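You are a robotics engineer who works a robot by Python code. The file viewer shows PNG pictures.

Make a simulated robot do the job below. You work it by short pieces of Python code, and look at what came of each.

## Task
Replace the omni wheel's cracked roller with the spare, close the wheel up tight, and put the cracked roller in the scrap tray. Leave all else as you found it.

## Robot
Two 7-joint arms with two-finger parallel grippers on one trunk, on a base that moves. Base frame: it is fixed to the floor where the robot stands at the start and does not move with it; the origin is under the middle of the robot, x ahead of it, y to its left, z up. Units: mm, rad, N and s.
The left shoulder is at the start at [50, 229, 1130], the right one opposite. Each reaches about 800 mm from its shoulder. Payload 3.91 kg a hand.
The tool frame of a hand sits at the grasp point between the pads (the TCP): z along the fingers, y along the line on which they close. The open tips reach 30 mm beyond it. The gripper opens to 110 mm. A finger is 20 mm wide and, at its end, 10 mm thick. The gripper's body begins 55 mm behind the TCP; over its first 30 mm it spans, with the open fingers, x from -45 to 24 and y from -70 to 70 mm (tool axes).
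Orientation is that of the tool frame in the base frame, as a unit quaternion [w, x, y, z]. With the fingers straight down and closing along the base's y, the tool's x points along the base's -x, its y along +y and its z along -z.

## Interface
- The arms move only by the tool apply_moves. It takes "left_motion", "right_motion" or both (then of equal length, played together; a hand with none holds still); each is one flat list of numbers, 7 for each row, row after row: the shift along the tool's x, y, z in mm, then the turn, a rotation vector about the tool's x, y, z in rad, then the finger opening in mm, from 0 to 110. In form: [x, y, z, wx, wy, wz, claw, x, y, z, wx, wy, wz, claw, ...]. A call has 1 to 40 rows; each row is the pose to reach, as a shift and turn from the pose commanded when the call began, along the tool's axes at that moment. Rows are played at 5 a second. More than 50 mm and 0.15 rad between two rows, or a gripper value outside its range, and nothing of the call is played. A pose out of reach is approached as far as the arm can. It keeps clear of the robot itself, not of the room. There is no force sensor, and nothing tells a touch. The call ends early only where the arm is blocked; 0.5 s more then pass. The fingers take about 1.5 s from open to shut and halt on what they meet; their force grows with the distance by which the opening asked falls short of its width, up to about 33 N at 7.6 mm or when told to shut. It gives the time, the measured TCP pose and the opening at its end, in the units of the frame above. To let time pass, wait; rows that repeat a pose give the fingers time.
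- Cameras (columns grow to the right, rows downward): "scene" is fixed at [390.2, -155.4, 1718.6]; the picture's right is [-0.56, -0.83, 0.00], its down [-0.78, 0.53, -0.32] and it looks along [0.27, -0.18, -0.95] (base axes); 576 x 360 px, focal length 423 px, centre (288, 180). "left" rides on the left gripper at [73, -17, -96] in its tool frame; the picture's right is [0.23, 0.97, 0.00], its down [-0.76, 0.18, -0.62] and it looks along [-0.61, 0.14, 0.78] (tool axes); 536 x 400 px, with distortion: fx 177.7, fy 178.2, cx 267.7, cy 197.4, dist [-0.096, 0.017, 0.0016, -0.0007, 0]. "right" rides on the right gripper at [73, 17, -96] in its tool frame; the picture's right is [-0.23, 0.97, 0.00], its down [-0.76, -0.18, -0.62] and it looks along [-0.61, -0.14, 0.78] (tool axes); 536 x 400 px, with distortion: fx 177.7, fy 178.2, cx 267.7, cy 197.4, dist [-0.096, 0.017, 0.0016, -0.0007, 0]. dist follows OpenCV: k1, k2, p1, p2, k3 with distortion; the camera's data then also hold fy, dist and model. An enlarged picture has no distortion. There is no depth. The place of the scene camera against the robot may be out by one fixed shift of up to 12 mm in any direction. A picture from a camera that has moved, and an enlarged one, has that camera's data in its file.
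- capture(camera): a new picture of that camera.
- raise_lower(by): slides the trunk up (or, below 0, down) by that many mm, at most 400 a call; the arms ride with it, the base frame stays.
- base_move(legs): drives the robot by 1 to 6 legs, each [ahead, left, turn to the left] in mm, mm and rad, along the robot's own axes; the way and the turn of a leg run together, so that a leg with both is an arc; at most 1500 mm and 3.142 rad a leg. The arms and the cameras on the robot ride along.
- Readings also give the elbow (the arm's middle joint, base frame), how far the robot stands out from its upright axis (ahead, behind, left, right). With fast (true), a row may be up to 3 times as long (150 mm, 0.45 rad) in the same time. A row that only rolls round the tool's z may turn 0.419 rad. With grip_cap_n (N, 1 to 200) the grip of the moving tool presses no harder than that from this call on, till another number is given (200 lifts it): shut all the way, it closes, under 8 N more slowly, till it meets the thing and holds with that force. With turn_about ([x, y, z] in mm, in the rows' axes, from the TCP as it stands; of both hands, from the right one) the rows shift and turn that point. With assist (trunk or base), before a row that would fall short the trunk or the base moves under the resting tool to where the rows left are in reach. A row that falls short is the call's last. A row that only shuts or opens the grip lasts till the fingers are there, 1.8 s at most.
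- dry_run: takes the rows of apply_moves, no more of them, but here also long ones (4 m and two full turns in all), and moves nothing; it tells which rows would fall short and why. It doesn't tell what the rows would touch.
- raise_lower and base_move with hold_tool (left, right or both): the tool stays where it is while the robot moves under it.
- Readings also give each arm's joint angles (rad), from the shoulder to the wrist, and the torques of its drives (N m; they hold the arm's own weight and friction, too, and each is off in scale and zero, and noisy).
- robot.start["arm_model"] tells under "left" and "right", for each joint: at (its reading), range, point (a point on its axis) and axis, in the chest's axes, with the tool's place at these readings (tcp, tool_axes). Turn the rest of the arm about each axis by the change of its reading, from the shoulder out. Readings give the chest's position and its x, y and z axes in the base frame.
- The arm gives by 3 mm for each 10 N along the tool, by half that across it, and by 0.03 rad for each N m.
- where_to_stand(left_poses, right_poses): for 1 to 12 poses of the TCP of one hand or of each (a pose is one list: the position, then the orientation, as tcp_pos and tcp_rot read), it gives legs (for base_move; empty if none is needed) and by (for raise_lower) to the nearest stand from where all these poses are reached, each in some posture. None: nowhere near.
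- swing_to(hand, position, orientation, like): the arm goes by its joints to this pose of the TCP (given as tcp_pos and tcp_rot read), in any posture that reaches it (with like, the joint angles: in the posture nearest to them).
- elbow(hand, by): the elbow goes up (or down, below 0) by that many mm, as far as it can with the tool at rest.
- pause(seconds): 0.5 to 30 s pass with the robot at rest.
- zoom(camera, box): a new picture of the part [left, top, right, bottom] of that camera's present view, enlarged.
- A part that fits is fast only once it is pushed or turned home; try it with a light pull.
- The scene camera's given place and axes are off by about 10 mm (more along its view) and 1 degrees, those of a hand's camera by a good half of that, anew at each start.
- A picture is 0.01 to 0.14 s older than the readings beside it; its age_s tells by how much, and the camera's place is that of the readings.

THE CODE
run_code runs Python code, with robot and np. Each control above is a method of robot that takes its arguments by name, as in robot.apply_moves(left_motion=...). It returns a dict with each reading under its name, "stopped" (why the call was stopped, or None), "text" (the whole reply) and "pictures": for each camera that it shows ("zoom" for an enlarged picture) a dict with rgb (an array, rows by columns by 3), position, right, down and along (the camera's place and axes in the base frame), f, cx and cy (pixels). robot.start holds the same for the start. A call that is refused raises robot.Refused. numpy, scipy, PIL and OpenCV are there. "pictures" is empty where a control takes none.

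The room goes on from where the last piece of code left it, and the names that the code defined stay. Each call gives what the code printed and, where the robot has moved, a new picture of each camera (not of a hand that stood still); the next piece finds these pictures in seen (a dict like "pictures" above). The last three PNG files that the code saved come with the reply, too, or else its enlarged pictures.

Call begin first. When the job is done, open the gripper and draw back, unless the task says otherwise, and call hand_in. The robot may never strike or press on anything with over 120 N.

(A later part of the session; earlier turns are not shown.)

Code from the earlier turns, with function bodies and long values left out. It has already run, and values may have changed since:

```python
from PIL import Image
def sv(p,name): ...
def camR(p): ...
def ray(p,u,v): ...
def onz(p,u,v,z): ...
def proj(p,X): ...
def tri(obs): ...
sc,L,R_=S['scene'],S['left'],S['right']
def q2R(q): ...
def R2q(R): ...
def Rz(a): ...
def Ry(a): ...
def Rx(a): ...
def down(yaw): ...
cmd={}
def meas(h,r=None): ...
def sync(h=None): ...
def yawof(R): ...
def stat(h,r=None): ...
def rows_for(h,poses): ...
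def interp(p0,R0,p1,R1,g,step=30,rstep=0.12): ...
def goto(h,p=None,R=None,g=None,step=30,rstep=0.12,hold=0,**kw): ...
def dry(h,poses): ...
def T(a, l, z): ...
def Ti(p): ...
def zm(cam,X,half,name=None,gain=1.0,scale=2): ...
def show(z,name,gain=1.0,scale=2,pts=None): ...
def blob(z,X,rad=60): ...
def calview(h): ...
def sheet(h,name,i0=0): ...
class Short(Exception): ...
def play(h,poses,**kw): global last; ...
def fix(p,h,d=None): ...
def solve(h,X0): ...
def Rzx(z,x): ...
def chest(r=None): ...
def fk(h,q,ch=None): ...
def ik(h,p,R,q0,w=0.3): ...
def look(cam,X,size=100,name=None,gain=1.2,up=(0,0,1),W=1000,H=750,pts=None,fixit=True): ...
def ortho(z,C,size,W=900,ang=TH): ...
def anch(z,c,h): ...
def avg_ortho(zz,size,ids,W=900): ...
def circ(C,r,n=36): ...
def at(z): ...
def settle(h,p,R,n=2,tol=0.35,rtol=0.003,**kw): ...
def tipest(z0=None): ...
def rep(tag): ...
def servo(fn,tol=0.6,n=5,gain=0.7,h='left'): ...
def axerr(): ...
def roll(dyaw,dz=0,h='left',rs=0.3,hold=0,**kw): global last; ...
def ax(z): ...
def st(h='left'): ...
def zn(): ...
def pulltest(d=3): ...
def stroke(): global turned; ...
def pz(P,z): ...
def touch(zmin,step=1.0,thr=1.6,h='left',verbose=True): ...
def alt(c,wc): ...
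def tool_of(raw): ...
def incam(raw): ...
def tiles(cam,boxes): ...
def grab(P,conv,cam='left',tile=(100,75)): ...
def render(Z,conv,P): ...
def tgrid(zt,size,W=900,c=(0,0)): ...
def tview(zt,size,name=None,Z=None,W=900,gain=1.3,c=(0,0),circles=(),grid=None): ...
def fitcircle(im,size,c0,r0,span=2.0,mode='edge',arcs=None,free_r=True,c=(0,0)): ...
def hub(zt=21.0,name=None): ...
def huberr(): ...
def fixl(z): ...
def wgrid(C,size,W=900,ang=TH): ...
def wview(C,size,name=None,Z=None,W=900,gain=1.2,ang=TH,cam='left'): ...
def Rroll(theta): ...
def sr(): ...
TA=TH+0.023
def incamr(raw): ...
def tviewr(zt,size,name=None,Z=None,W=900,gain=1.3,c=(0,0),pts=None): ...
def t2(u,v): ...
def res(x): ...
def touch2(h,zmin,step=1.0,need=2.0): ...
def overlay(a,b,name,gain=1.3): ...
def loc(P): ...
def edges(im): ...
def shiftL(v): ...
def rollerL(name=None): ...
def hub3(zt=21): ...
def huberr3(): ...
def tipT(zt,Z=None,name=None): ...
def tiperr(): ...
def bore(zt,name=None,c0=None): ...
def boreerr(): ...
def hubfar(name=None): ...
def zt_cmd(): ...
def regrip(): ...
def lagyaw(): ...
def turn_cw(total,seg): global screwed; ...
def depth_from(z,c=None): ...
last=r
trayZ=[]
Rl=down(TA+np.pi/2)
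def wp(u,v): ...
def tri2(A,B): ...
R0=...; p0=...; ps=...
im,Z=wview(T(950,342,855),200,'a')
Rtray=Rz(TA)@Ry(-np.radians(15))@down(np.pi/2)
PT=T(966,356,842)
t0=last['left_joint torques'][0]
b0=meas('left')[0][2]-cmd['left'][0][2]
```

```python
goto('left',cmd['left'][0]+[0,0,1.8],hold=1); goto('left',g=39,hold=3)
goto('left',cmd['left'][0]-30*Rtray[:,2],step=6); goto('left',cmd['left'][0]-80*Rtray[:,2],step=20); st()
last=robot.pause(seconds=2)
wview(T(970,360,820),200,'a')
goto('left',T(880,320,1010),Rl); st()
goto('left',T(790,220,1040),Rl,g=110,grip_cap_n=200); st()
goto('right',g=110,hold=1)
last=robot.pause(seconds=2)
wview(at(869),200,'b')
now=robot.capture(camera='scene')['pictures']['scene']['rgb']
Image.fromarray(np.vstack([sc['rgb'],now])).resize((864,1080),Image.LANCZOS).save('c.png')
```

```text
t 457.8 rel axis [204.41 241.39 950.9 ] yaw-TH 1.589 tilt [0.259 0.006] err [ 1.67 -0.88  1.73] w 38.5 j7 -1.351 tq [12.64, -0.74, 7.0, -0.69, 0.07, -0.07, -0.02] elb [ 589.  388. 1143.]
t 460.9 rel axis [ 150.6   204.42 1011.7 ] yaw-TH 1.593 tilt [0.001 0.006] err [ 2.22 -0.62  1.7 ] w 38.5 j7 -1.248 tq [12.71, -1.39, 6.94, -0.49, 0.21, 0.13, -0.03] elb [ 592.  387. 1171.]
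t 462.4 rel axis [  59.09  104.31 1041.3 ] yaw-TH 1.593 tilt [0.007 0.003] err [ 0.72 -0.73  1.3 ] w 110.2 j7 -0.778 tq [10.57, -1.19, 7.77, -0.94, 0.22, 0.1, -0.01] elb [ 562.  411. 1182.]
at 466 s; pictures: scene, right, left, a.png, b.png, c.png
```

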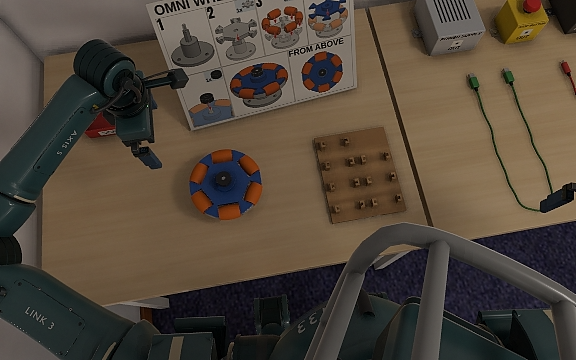

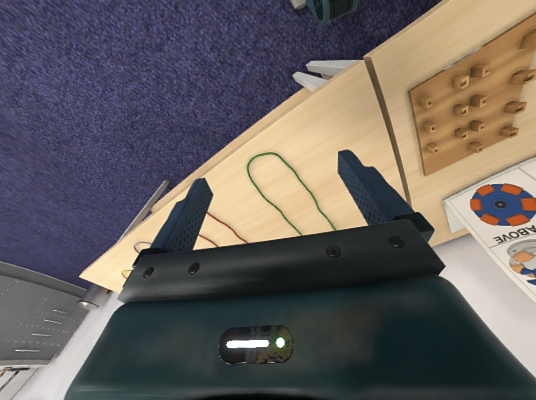

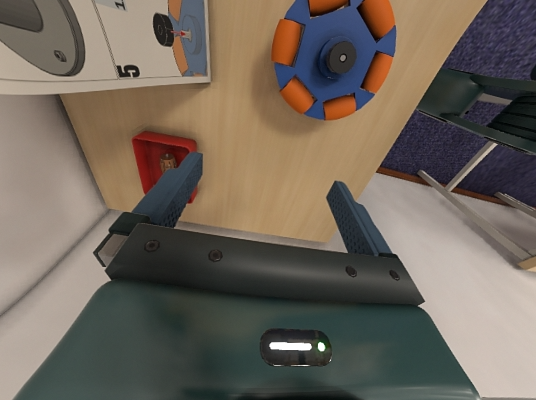

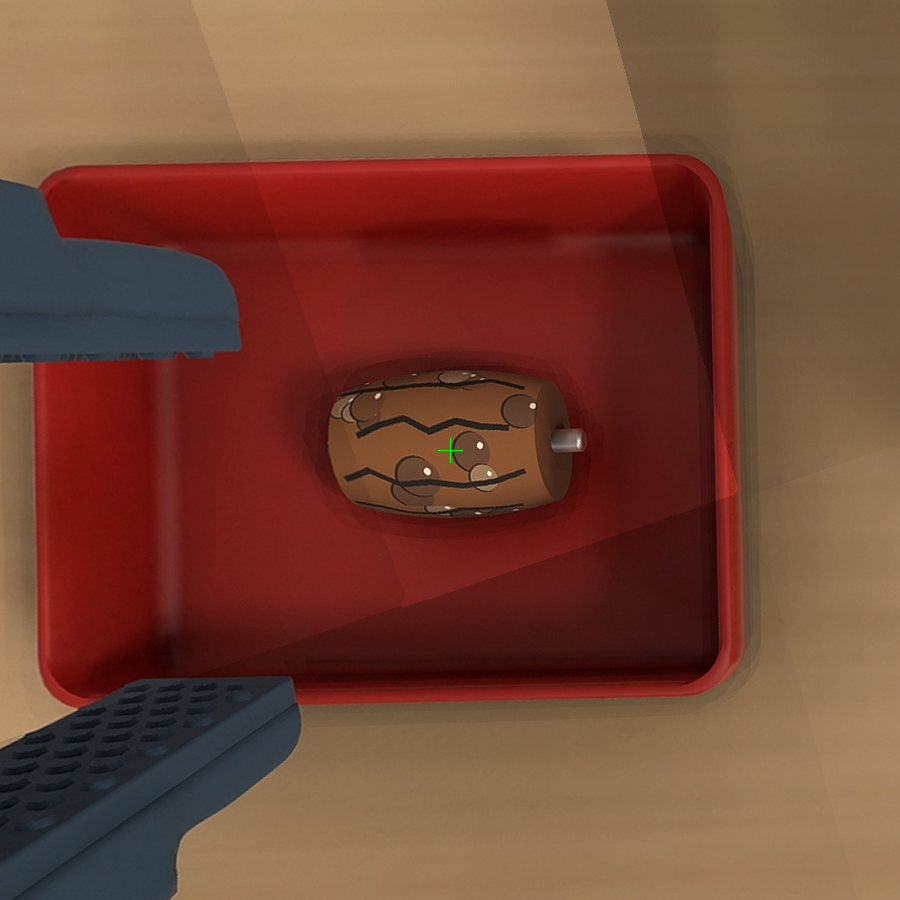

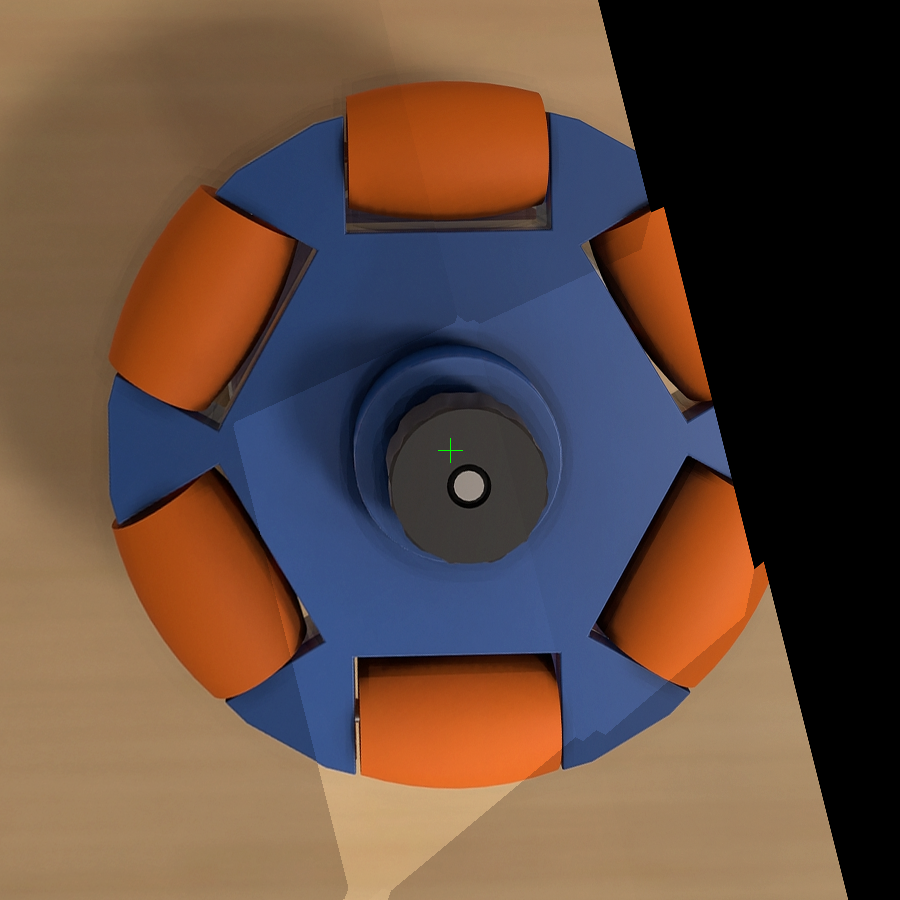

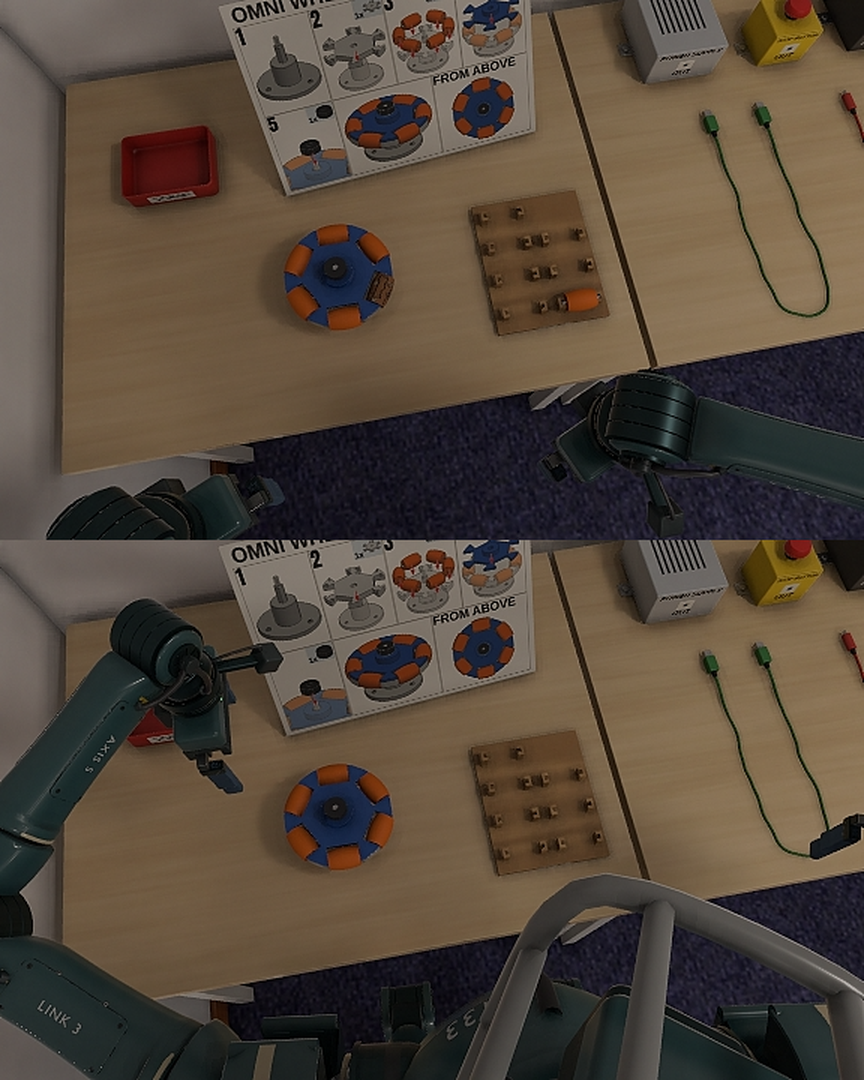

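Request:
hand_in()

```text
Handed in.
```

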